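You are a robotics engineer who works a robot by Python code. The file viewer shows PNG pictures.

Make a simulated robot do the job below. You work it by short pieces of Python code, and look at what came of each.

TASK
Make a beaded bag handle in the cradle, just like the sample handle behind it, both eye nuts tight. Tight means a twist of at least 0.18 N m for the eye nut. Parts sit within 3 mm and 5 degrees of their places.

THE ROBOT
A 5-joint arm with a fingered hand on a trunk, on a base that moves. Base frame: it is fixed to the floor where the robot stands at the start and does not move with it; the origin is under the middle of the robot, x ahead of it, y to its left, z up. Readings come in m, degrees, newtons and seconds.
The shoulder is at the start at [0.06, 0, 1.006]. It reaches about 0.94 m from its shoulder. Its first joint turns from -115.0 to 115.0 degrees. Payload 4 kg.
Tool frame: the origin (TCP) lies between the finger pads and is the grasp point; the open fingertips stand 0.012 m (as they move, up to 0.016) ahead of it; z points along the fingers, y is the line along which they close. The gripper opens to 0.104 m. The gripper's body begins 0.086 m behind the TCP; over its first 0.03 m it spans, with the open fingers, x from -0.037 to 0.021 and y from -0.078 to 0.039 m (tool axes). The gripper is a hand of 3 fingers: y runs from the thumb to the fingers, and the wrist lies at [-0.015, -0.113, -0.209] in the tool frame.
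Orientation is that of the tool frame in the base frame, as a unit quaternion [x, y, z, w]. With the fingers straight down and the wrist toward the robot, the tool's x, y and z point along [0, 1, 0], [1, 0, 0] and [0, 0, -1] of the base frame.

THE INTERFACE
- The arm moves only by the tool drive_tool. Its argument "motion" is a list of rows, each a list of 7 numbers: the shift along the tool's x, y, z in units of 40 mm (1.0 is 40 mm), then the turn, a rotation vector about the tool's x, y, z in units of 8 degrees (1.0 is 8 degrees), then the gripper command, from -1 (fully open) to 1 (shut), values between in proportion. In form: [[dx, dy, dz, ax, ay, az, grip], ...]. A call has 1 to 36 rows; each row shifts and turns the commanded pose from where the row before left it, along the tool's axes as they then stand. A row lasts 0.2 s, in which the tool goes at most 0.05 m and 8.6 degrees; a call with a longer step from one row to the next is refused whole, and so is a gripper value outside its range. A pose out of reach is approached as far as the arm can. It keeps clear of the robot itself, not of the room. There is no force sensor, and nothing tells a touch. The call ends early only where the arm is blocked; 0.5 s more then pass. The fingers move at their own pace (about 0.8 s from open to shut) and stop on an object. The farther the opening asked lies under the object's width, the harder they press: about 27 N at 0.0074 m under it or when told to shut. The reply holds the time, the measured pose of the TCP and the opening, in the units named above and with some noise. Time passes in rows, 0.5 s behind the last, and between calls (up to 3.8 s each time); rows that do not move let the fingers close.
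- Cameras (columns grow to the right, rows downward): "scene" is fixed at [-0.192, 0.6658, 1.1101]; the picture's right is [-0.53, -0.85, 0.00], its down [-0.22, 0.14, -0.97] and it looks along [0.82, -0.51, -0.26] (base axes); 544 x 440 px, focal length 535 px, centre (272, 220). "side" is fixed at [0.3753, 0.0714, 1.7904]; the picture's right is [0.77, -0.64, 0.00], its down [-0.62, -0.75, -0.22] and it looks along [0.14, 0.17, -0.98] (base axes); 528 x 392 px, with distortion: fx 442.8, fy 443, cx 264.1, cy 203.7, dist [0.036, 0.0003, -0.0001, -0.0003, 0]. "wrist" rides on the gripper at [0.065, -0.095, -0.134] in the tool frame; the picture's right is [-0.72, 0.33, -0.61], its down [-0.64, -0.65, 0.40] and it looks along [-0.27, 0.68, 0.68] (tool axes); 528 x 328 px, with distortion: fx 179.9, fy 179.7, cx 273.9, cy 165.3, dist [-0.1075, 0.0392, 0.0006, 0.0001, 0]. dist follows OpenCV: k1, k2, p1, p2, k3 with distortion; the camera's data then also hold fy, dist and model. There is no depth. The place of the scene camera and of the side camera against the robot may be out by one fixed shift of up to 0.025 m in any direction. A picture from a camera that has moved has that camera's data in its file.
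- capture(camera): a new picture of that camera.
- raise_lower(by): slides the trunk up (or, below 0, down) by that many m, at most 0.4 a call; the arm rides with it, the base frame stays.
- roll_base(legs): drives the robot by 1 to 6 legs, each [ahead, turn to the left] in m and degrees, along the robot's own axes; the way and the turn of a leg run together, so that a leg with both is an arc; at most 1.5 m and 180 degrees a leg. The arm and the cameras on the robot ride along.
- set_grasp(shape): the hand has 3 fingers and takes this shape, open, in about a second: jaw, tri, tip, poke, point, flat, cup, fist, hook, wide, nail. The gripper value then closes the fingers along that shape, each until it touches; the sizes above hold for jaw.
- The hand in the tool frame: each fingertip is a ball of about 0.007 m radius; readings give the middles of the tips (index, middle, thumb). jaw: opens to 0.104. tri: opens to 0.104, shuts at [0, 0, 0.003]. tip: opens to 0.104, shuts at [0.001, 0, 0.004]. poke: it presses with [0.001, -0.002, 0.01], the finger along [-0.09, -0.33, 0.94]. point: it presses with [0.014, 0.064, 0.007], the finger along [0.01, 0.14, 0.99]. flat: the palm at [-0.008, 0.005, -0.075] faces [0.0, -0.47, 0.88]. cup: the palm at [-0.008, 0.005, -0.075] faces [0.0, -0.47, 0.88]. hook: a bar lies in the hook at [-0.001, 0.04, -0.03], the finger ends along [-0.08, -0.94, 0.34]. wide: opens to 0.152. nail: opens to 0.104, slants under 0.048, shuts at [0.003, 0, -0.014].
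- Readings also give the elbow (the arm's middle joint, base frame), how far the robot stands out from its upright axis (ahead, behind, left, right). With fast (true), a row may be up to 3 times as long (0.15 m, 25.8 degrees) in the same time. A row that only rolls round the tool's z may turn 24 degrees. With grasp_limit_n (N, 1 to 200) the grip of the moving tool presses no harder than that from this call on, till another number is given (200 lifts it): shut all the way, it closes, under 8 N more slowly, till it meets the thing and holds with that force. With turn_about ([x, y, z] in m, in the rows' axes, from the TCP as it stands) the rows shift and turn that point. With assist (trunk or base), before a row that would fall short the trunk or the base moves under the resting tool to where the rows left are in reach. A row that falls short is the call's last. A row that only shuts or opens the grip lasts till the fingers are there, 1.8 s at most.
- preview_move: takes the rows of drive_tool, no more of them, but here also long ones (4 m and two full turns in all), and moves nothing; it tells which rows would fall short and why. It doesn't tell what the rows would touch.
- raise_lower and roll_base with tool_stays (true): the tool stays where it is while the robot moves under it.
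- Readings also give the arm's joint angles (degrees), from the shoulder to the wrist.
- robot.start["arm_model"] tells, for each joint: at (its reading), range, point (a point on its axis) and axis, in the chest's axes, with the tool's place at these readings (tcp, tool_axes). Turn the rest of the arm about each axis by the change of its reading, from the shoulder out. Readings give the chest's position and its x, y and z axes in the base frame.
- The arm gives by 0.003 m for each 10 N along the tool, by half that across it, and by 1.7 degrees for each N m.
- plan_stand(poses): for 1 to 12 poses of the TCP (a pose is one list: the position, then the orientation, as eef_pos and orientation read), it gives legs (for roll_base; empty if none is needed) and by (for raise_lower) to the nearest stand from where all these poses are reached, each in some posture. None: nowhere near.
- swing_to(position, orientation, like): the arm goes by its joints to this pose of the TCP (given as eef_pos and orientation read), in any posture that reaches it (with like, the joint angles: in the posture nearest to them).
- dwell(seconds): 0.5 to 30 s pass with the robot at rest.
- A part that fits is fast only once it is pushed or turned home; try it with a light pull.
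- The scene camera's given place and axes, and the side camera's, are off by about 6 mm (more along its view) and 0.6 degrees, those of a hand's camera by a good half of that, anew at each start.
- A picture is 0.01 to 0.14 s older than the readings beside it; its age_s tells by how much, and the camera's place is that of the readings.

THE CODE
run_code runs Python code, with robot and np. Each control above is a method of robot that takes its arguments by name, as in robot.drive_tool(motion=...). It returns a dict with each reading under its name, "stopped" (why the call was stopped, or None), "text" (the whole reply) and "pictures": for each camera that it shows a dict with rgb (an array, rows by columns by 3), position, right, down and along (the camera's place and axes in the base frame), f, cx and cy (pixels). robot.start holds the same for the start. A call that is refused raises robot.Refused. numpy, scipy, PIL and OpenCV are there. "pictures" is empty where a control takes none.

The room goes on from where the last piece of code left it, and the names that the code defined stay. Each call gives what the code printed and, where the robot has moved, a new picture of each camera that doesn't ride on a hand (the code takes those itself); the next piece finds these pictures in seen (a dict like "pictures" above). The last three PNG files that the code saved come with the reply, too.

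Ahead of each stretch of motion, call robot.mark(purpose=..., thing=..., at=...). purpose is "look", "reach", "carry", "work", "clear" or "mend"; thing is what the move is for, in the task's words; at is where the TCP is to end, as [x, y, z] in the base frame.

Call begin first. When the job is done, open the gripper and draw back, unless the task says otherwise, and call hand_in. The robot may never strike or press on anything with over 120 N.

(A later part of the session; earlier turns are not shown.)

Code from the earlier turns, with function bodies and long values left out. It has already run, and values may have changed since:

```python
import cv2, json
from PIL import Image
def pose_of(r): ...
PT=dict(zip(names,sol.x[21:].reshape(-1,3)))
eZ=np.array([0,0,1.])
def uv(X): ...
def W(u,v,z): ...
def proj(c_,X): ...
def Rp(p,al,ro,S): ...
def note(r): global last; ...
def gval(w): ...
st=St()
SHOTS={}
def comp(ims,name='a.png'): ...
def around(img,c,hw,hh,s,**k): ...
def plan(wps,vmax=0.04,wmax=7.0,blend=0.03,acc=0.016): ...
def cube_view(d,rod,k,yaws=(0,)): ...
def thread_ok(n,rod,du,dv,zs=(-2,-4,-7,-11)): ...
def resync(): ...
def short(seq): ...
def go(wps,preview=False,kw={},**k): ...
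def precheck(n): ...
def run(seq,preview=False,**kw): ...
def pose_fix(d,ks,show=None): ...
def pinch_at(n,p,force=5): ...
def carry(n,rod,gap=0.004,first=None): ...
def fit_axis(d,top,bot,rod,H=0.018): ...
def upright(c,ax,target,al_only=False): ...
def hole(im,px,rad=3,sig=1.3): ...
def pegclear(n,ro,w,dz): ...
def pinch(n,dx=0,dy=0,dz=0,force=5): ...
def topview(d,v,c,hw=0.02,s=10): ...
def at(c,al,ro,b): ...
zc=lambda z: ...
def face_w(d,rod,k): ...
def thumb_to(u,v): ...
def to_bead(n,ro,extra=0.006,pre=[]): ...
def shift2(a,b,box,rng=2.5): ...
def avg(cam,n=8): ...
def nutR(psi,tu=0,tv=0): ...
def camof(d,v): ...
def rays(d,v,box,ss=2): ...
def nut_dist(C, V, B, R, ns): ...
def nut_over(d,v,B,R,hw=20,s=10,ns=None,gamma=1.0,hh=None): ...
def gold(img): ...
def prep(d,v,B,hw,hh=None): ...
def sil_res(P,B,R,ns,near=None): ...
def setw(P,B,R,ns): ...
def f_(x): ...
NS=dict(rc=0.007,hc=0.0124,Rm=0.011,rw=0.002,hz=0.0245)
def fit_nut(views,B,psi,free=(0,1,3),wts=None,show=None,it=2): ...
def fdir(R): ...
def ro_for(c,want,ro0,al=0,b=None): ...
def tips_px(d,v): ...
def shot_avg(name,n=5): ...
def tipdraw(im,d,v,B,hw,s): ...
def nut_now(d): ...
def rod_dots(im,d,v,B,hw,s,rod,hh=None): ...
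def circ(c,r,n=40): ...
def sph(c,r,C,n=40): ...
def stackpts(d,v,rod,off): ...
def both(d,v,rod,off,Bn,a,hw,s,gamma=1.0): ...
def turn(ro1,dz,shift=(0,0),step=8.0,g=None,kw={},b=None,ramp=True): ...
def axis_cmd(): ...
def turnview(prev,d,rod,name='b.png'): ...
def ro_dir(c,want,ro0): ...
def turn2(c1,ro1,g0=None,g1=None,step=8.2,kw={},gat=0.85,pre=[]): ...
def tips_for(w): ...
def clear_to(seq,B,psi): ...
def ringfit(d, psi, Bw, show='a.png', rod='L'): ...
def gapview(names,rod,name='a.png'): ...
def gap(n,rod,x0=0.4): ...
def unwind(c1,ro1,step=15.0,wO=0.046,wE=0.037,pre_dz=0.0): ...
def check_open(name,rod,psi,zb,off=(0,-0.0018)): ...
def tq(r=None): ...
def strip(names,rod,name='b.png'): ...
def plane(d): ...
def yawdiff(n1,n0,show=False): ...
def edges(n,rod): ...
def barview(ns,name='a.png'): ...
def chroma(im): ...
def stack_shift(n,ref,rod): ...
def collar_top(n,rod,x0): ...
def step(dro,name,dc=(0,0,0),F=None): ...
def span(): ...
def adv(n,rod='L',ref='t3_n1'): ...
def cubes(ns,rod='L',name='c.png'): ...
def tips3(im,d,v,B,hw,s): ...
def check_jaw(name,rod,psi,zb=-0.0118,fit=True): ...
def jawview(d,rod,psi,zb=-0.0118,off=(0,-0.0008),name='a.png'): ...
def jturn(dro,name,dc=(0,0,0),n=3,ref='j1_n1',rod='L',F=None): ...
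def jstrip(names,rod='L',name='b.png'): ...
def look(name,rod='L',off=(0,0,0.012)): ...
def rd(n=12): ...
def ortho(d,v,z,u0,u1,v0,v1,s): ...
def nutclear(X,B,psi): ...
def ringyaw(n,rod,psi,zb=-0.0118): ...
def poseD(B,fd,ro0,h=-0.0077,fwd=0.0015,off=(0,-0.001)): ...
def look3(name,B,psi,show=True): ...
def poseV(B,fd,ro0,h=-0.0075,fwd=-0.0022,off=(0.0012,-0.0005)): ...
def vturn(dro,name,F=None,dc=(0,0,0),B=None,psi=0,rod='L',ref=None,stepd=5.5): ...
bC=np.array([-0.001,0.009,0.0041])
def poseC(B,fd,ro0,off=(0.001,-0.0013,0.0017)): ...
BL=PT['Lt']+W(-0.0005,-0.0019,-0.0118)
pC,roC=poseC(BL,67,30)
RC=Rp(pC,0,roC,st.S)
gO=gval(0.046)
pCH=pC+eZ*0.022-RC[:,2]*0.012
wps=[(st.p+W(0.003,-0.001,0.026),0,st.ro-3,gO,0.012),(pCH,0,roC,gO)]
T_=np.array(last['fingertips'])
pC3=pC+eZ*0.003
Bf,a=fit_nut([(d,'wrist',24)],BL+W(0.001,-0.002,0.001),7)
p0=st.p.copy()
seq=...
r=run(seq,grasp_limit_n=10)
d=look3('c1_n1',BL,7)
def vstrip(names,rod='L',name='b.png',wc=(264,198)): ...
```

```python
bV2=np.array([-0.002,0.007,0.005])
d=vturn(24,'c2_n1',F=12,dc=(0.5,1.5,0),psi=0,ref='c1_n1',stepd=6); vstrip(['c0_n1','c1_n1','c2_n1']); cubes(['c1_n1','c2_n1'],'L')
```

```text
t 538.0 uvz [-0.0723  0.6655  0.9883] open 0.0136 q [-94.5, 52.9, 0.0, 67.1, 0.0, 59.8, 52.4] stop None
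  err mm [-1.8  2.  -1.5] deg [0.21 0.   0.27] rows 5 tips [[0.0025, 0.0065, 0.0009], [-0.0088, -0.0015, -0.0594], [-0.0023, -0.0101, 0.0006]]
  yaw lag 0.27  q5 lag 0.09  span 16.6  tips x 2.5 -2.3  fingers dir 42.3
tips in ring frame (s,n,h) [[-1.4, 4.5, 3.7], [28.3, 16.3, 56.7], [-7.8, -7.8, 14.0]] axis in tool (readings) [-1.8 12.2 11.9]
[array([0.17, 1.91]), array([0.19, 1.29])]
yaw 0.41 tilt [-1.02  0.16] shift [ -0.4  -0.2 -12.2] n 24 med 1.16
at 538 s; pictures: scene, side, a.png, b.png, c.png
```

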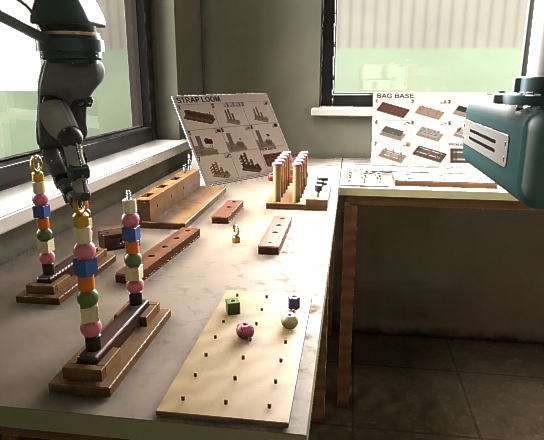

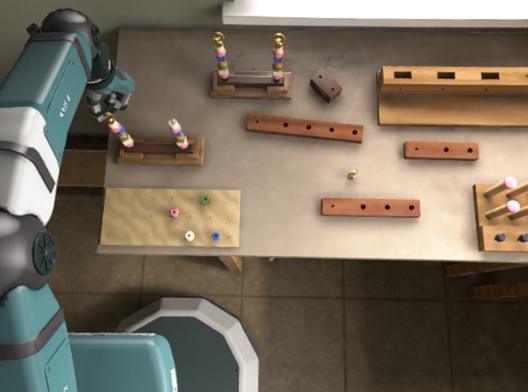

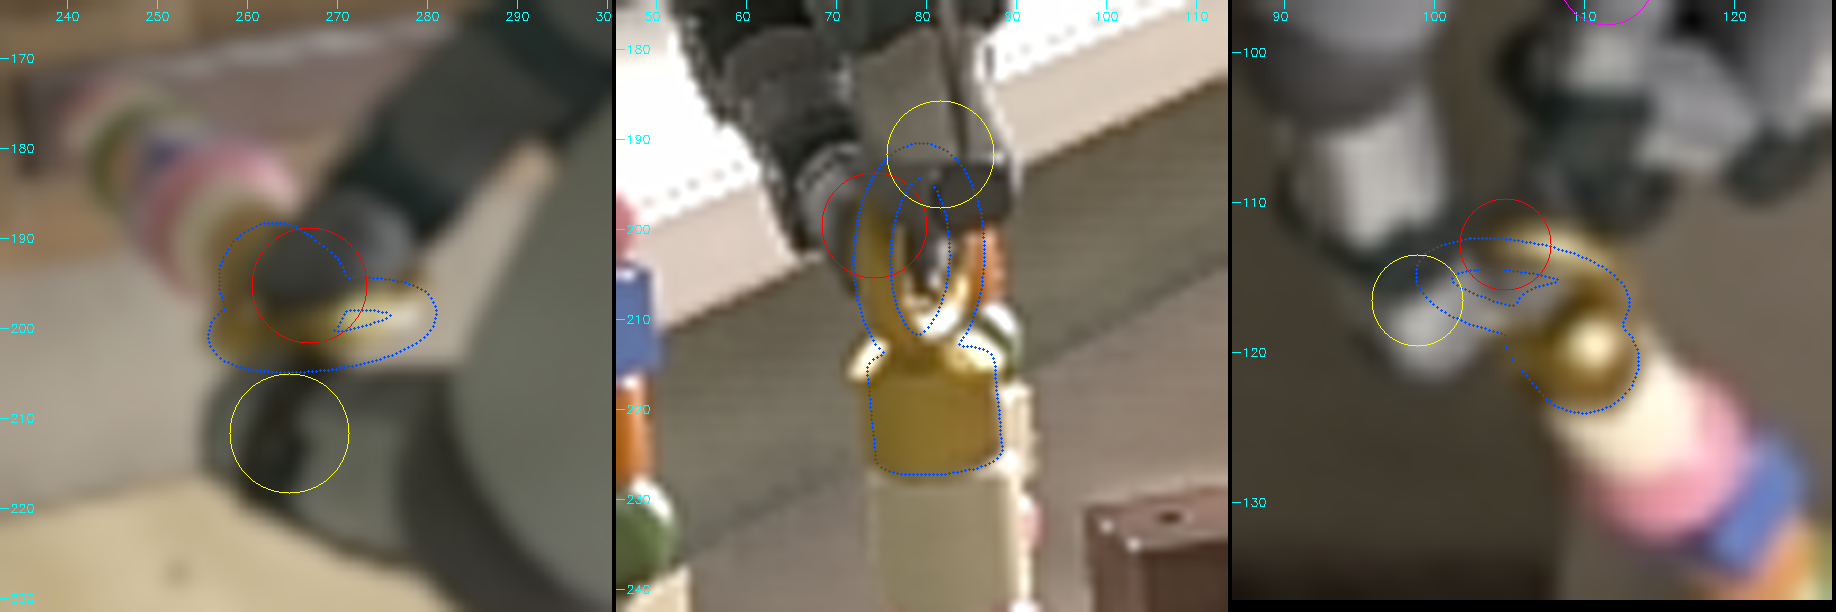

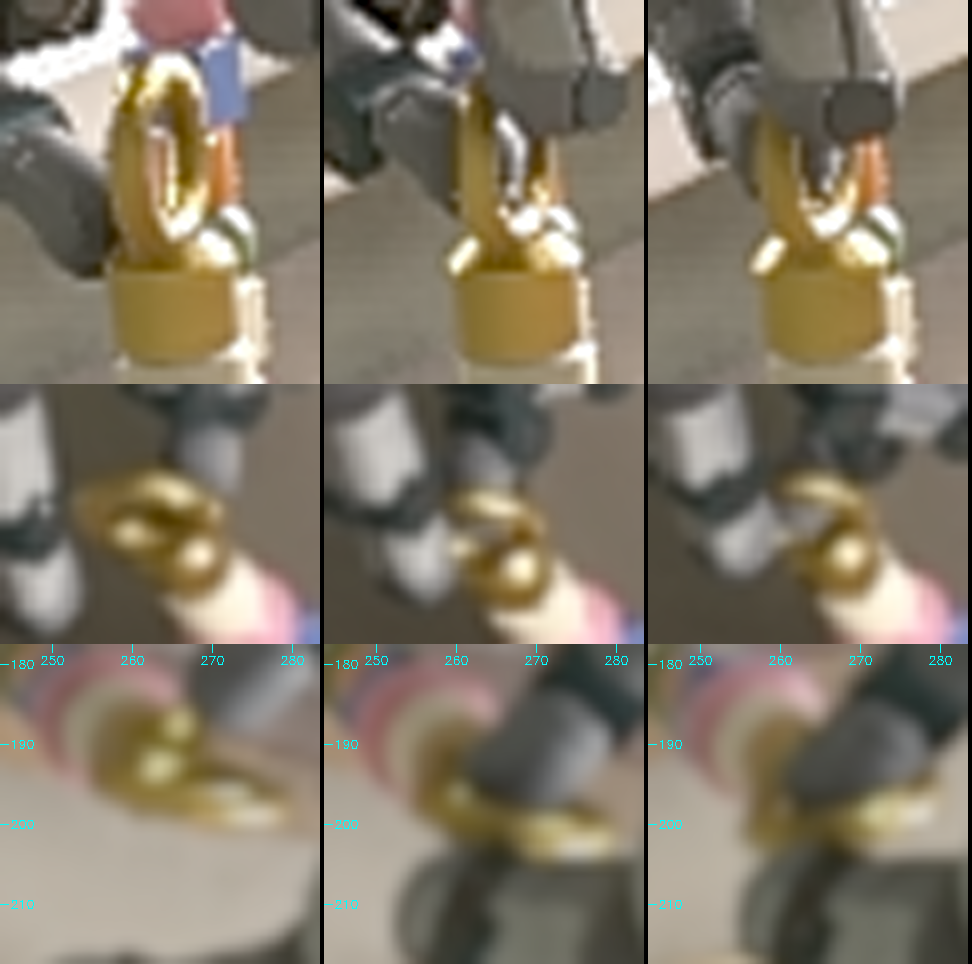

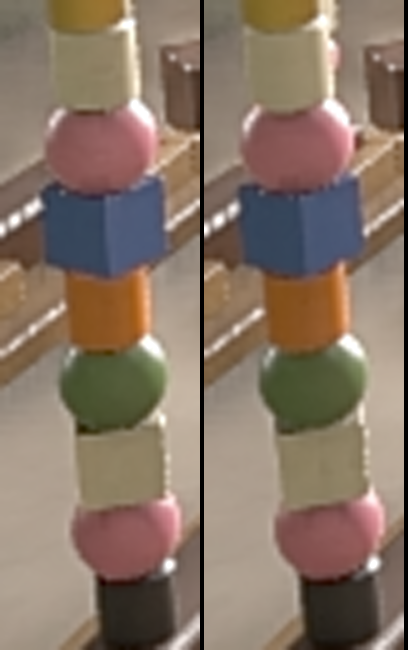

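```python
d=vturn(20,'c3_n1',F=16,dc=(0.3,0,0),psi=-10,stepd=6); vstrip(['c1_n1','c2_n1','c3_n1']); cubes(['c2_n1','c3_n1'],'L')
```

```text
t 539.5 uvz [-0.0712  0.6644  0.9881] open 0.0087 q [-94.4, 50.8, 0.0, 71.2, 0.0, 58.1, 72.3] stop None
  err mm [-1.1 -0.2 -1.7] deg [-0.07 -0.02  0.24] rows 5 tips [[0.002, 0.0038, 0.0016], [-0.0088, -0.0015, -0.0594], [-0.003, -0.0094, 0.0028]]
  yaw lag 0.24  q5 lag 0.19  span 13.2  tips x 2.0 -3.0  fingers dir 22.1
tips in ring frame (s,n,h) [[-1.1, 0.9, 4.6], [32.1, 9.1, 56.5], [-8.0, -9.3, 11.6]] axis in tool (readings) [ 0.6 12.  11.8]
[array([0.17, 1.92]), array([0.2, 1.9])]
at 539 s; pictures: scene, side, a.png, b.png, c.png
```

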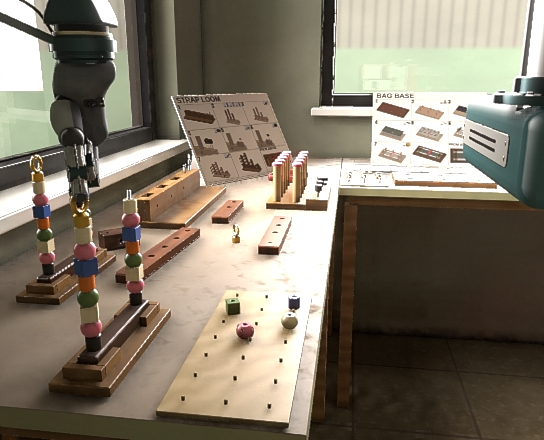

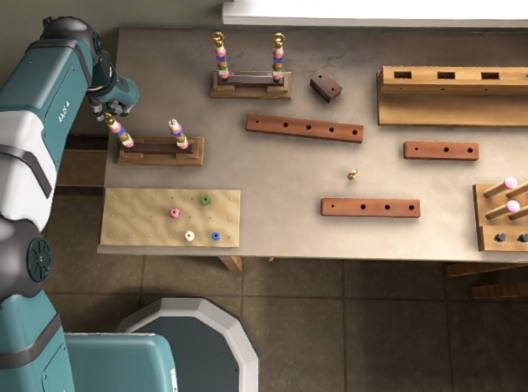

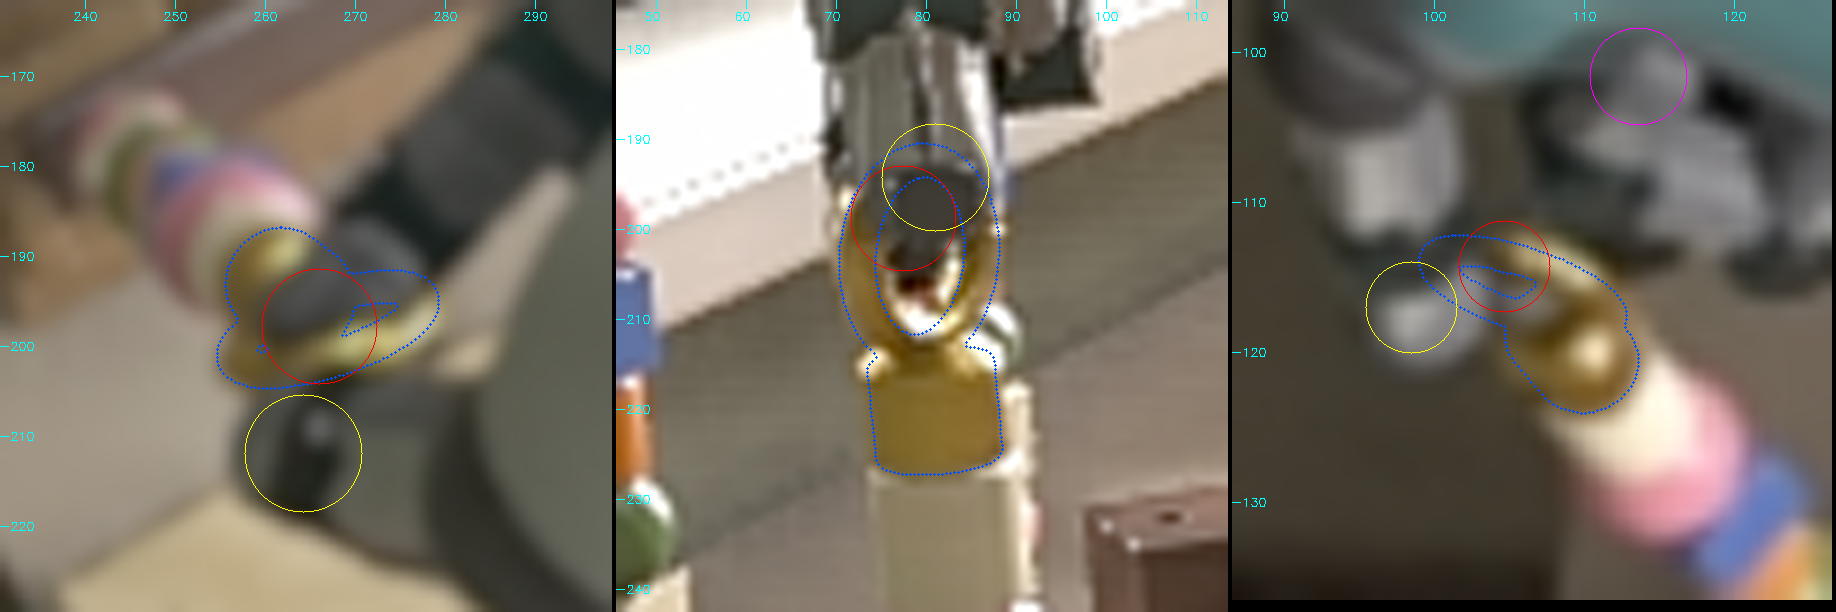

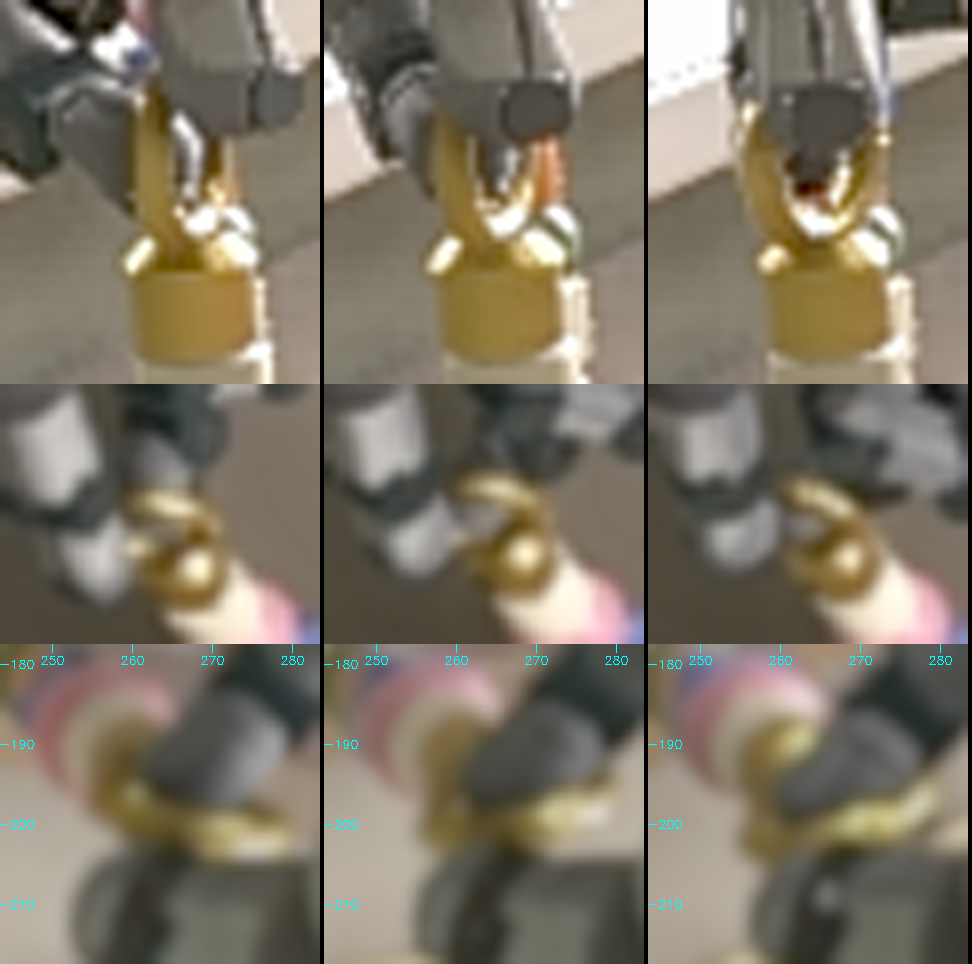

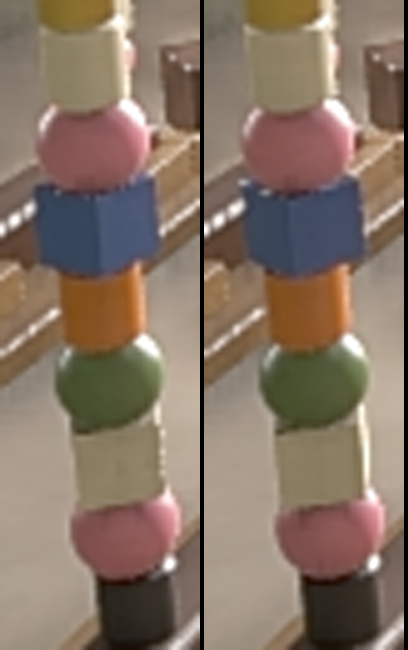

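```python
bV2=np.array([-0.001,0.007,0.005])
d=vturn(18,'c4_n1',F=18,dc=(0,0.3,0),psi=-22,stepd=6); vstrip(['c2_n1','c3_n1','c4_n1']); cubes(['c3_n1','c4_n1'],'L')
```

```text
t 540.7 uvz [-0.0717  0.6666  0.9881] open 0.0081 q [-94.7, 49.0, 0.0, 74.4, 0.0, 56.6, 90.4] stop None
  err mm [-1.7  0.9 -1.7] deg [-0.08  0.02  0.11] rows 4 tips [[0.002, 0.0038, 0.0016], [-0.0088, -0.0015, -0.0594], [-0.0038, -0.0088, 0.0019]]
  yaw lag 0.11  q5 lag 0.09  span 12.6  tips x 2.0 -3.8  fingers dir 4.4
tips in ring frame (s,n,h) [[-1.7, 2.4, 4.6], [32.2, 7.2, 56.5], [-8.3, -7.3, 11.9]] axis in tool (readings) [-0.9 12.  11.8]
[array([0.22, 1.03]), array([0.35, 1.36])]
at 541 s; pictures: scene, side, a.png, b.png, c.png
```

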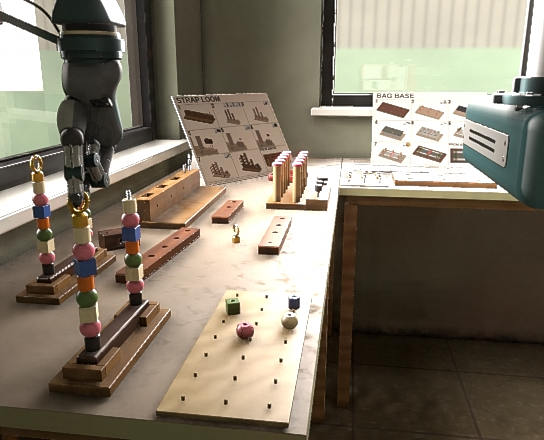

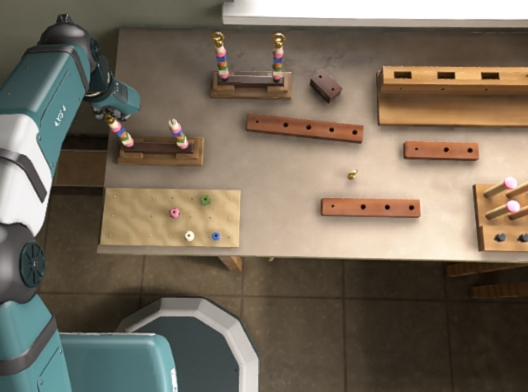

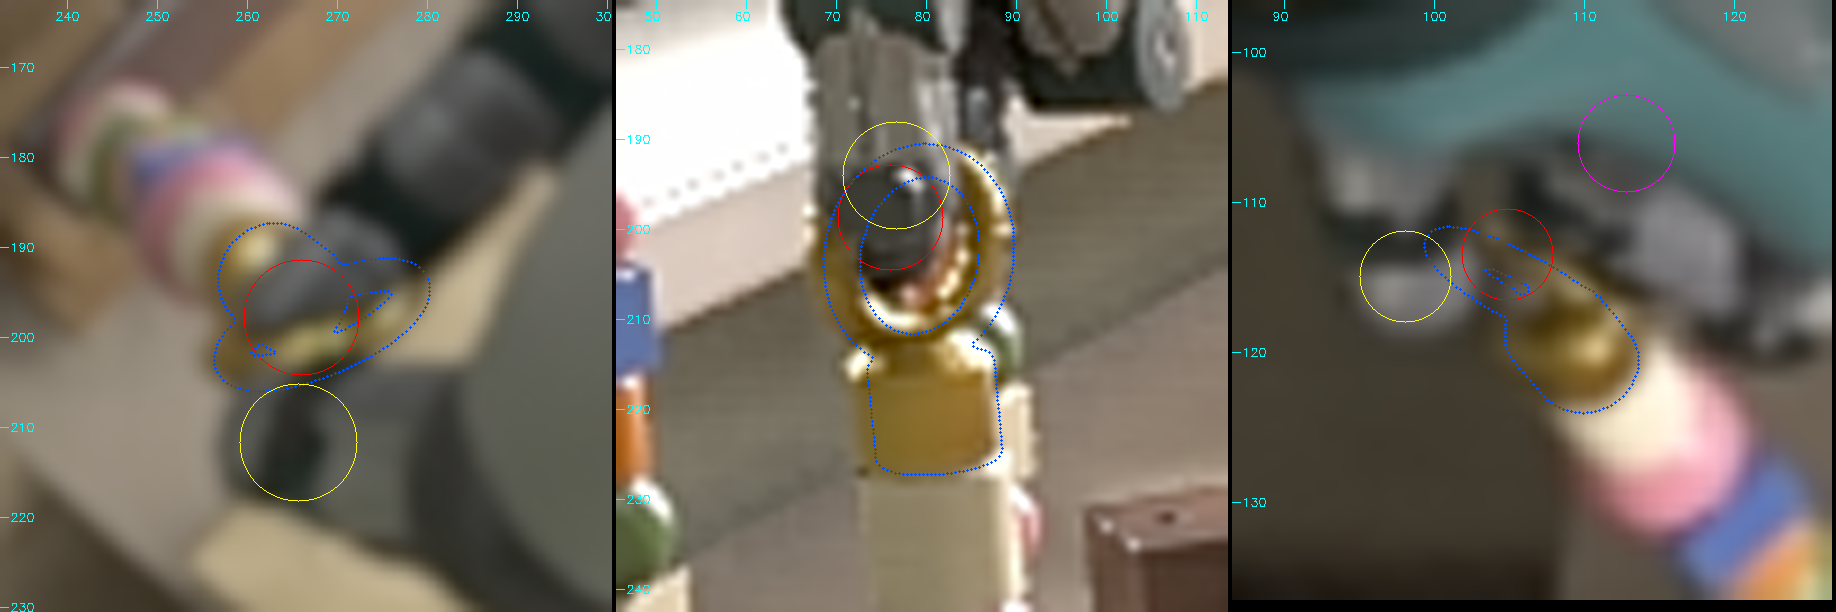

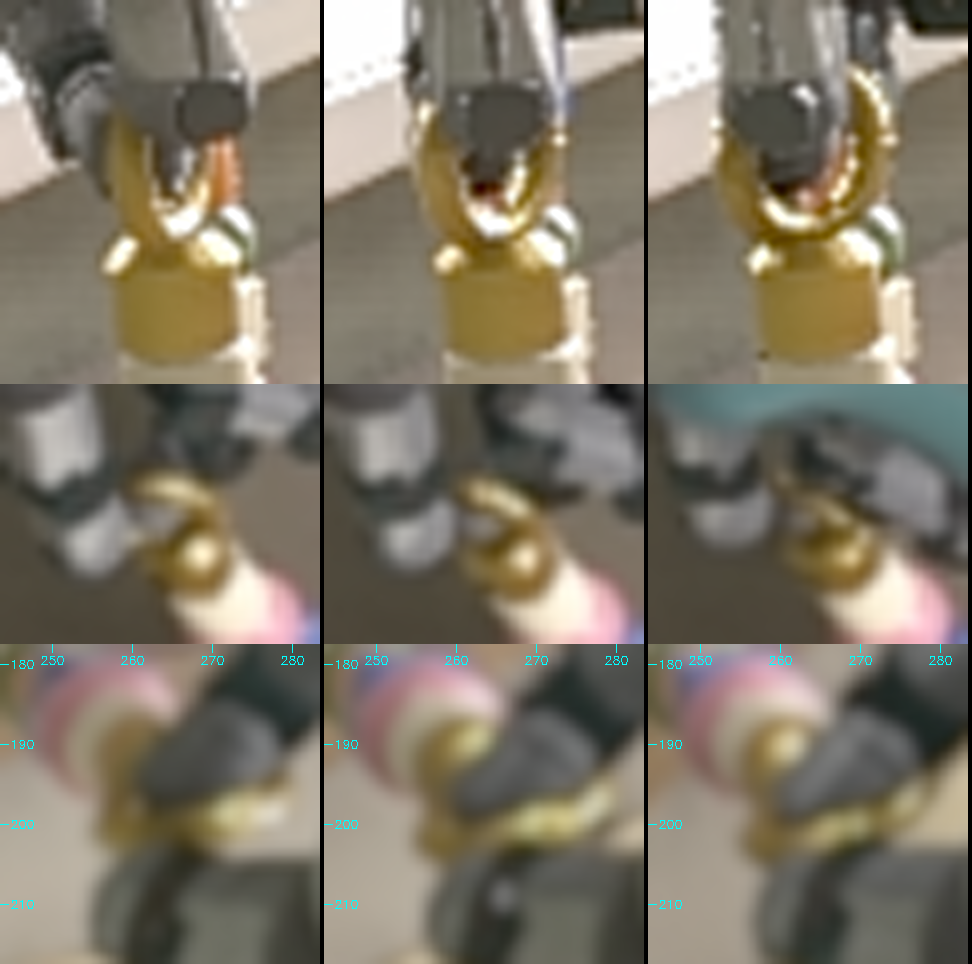

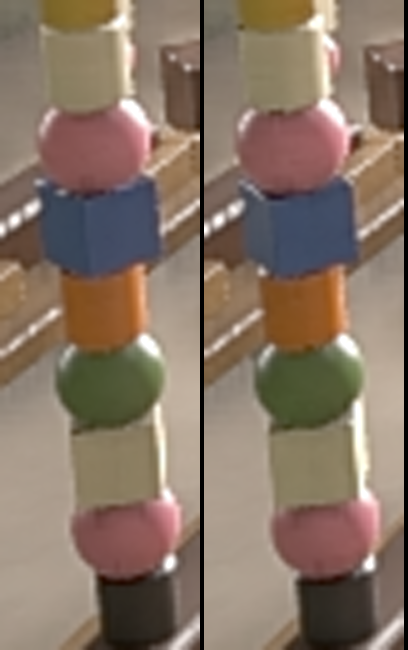

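```python
d=vturn(26,'c5_n1',dc=(0,0,0),psi=-48,stepd=6); vstrip(['c3_n1','c4_n1','c5_n1']); cubes(['c4_n1','c5_n1'],'L')
```

```text
t 542.4 uvz [-0.0701  0.6666  0.9889] open 0.008 q [-95.5, 46.8, 0.0, 78.5, 0.0, 54.5, 116.2] stop None
  err mm [-0.7 -0.2 -0.9] deg [0.14 0.01 0.31] rows 6 tips [[0.002, 0.0038, 0.0016], [-0.0088, -0.0015, -0.0594], [-0.0031, -0.0089, 0.0017]]
  yaw lag 0.31  q5 lag 0.29  span 12.7  tips x 2.0 -3.1  fingers dir -20.7
tips in ring frame (s,n,h) [[-0.2, 2.5, 5.4], [33.6, 7.8, 57.3], [-6.9, -6.7, 13.0]] axis in tool (readings) [-0.3 11.4 13.3]
[array([0.72, 0.88]), array([0.42, 1.55])]
at 542 s; pictures: scene, side, a.png, b.png, c.png
```

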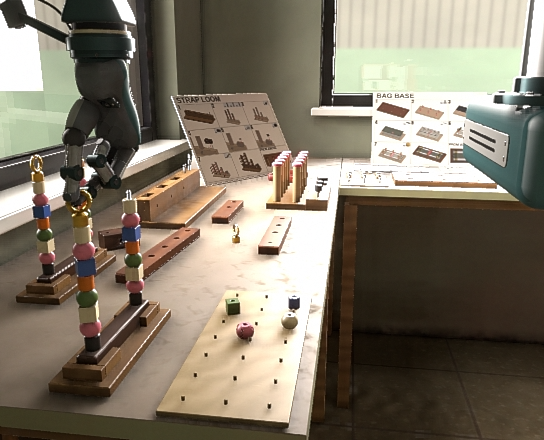

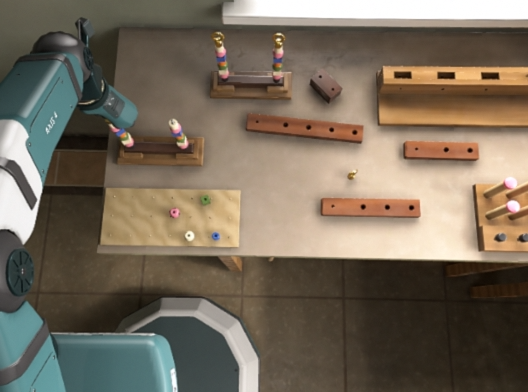

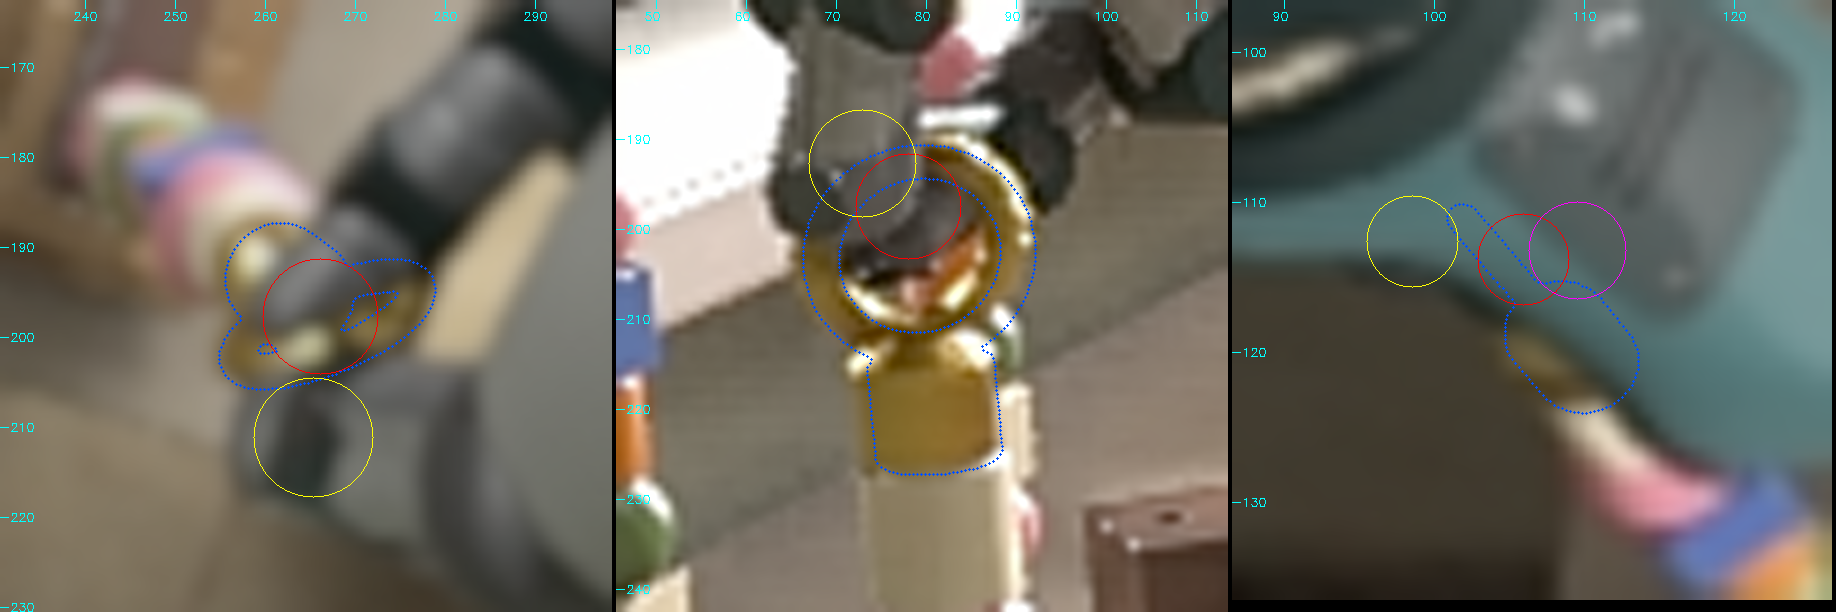

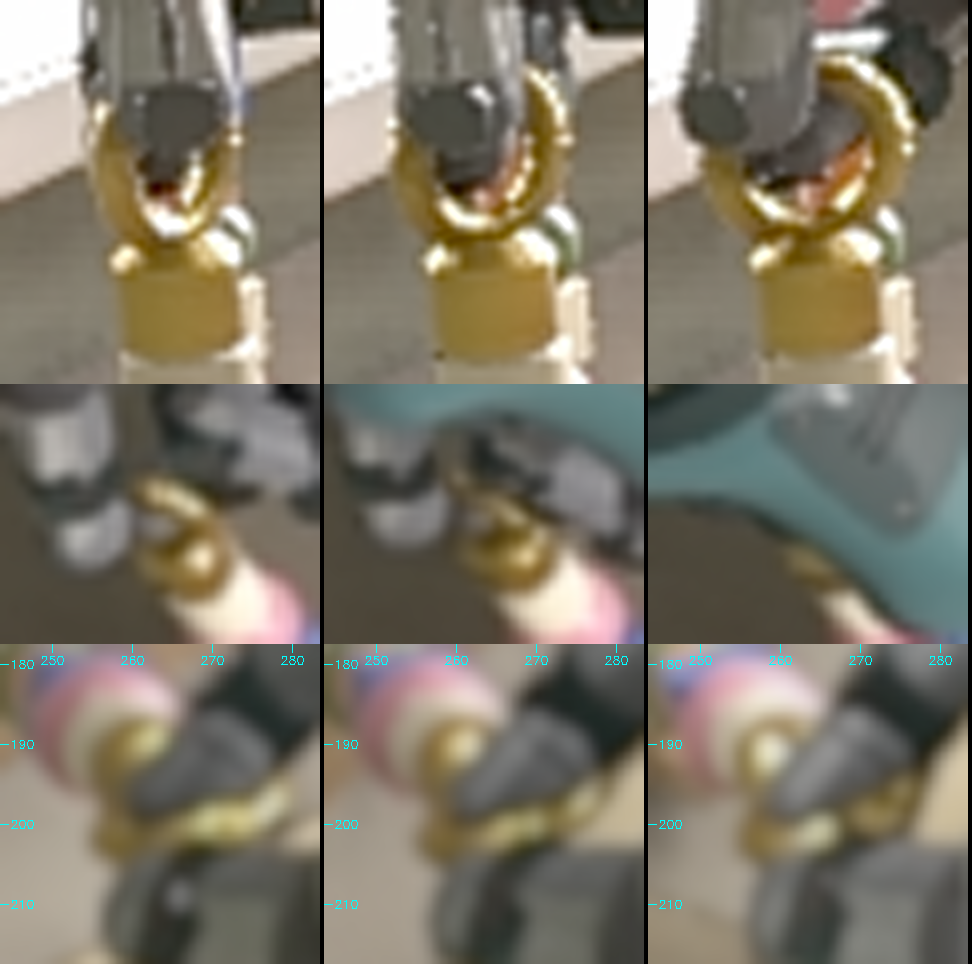

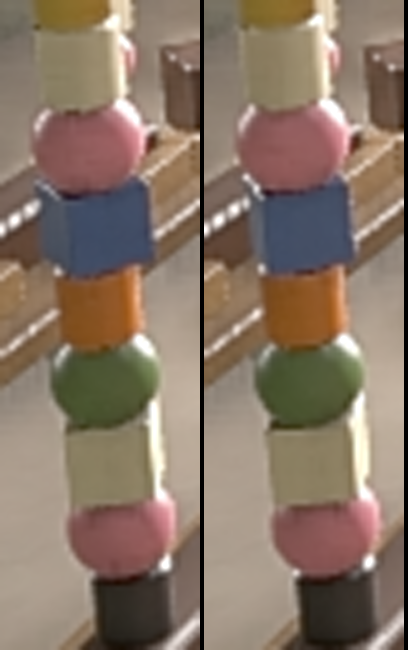

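```python
d=vturn(26,'c6_n1',dc=(0,0,-0.4),psi=-73,stepd=6); vstrip(['c4_n1','c5_n1','c6_n1']); cubes(['c5_n1','c6_n1'],'L'); adv('c6_n1')
```

```text
t 544.0 uvz [-0.0709  0.6681  0.9873] open 0.0065 q [-96.9, 45.5, 0.0, 81.0, 0.0, 53.1, 142.5] stop None
  err mm [-2.5  0.6 -2.1] deg [ 0.32 -0.01  0.09] rows 6 tips [[0.0028, 0.0037, 0.0017], [-0.0088, -0.0015, -0.0594], [-0.0021, -0.01, 0.002]]
  yaw lag 0.09  q5 lag -0.01  span 13.7  tips x 2.8 -2.1  fingers dir -45.4
tips in ring frame (s,n,h) [[-2.2, 2.3, 3.8], [32.1, 7.2, 55.7], [-9.8, -7.2, 11.8]] axis in tool (readings) [-0.3 11.8 11. ]
[array([0.86, 0.35]), array([0.46, 1.24])]
c6_n1 stack dz 0.57 dx 0.56  top -0.97 q 3.1  rel -1.54
at 544 s; pictures: scene, side, a.png, b.png, c.png
```

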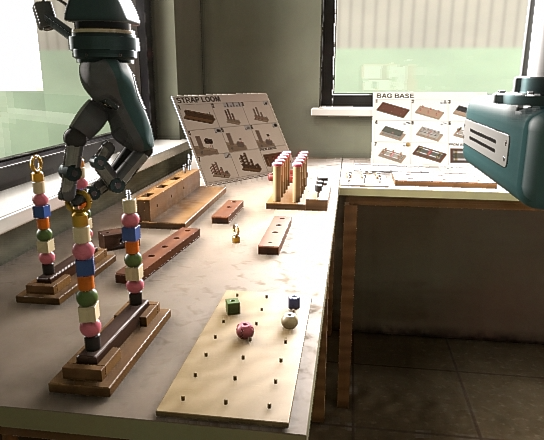

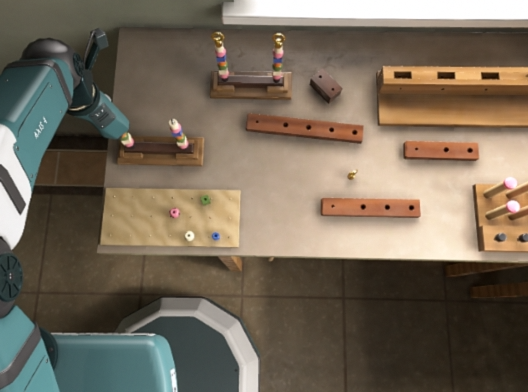

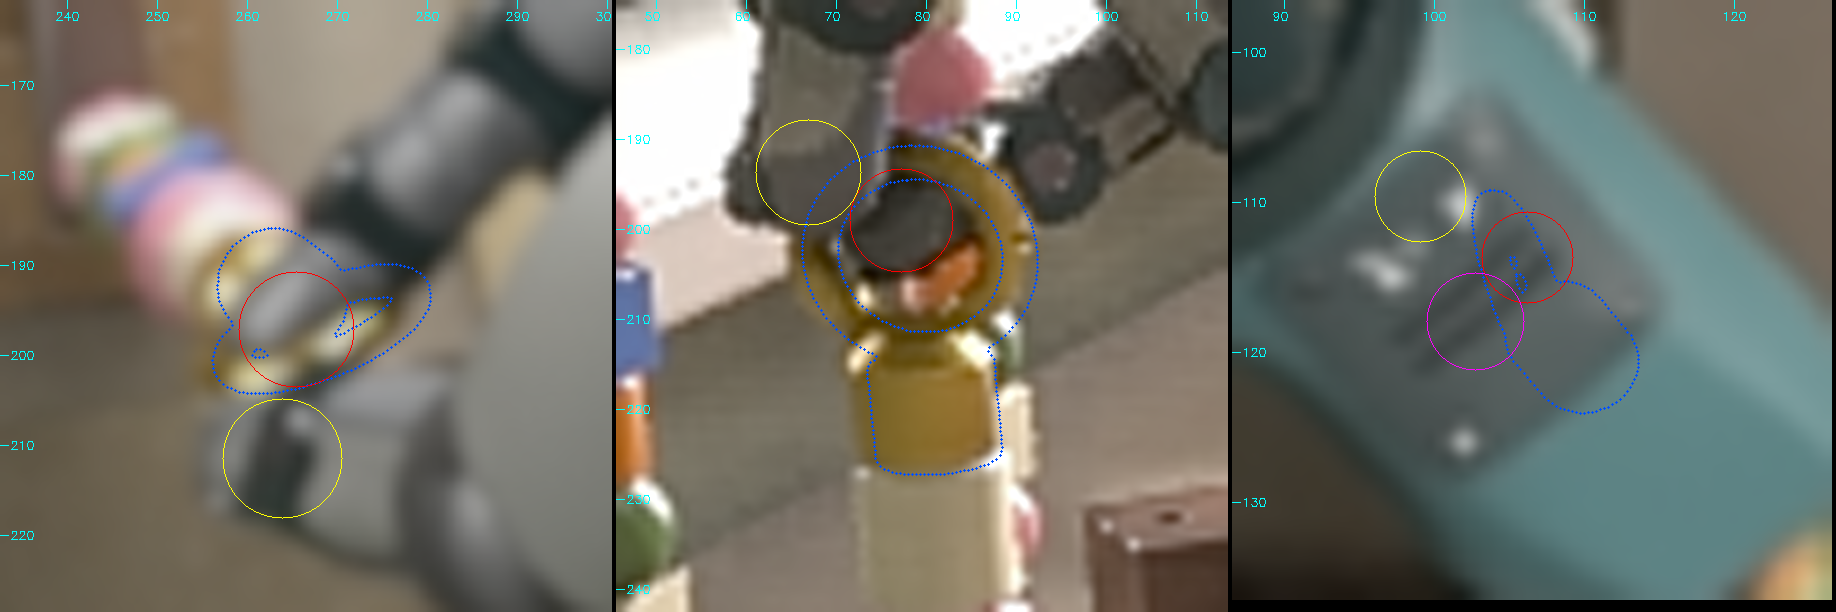

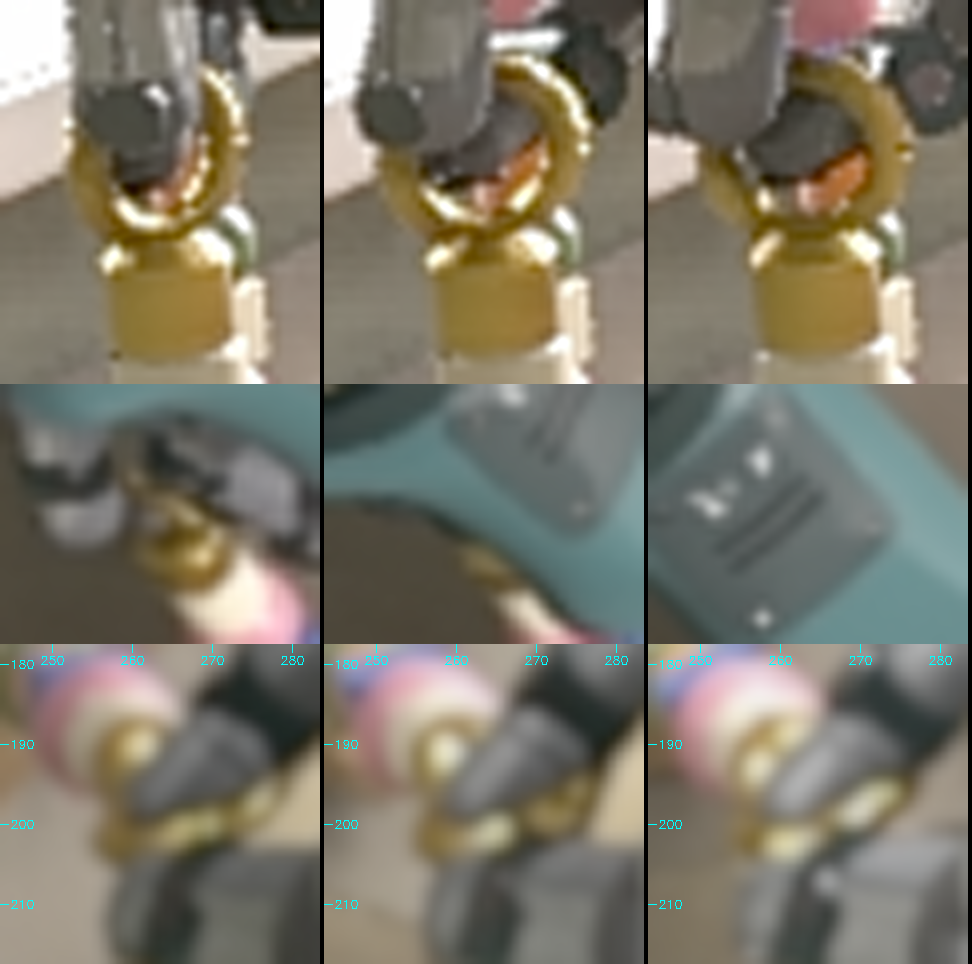

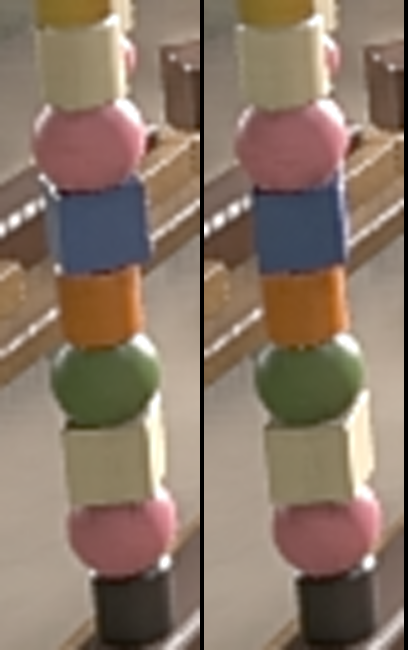

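```python
d=vturn(26,'c7_n1',dc=(0.5,0,0),psi=-93,stepd=6); vstrip(['c5_n1','c6_n1','c7_n1']); cubes(['c6_n1','c7_n1'],'L'); adv('c7_n1')
Image.fromarray(cv2.resize(np.clip(d['wrist'],0,255).astype(np.uint8),None,fx=2,fy=2)).save('c.png')
```

```text
t 545.7 uvz [-0.067   0.6687  0.988 ] open 0.0053 q [-98.3, 45.8, 0.0, 80.6, 0.0, 53.5, 168.2] stop None
  err mm [-0.2  1.  -1.4] deg [ 0.1  -0.    0.18] rows 6 tips [[0.0059, 0.0022, 0.0025], [-0.0088, -0.0015, -0.0594], [0.0119, -0.0011, -0.0015]]
  yaw lag 0.18  q5 lag 0.29  span 3.3  tips x 5.9 11.9  fingers dir -69.9
tips in ring frame (s,n,h) [[-5.0, 7.5, 4.7], [32.3, 7.4, 56.4], [-7.5, 12.9, 9.9]] axis in tool (readings) [-2.9 11.5 12.1]
[array([ 0.07, -0.06]), array([-0.03, -0.04])]
c7_n1 stack dz -0.28 dx -0.16  top -1.96 q 2.7  rel -1.68
at 546 s; pictures: scene, side, a.png, b.png, c.png
```

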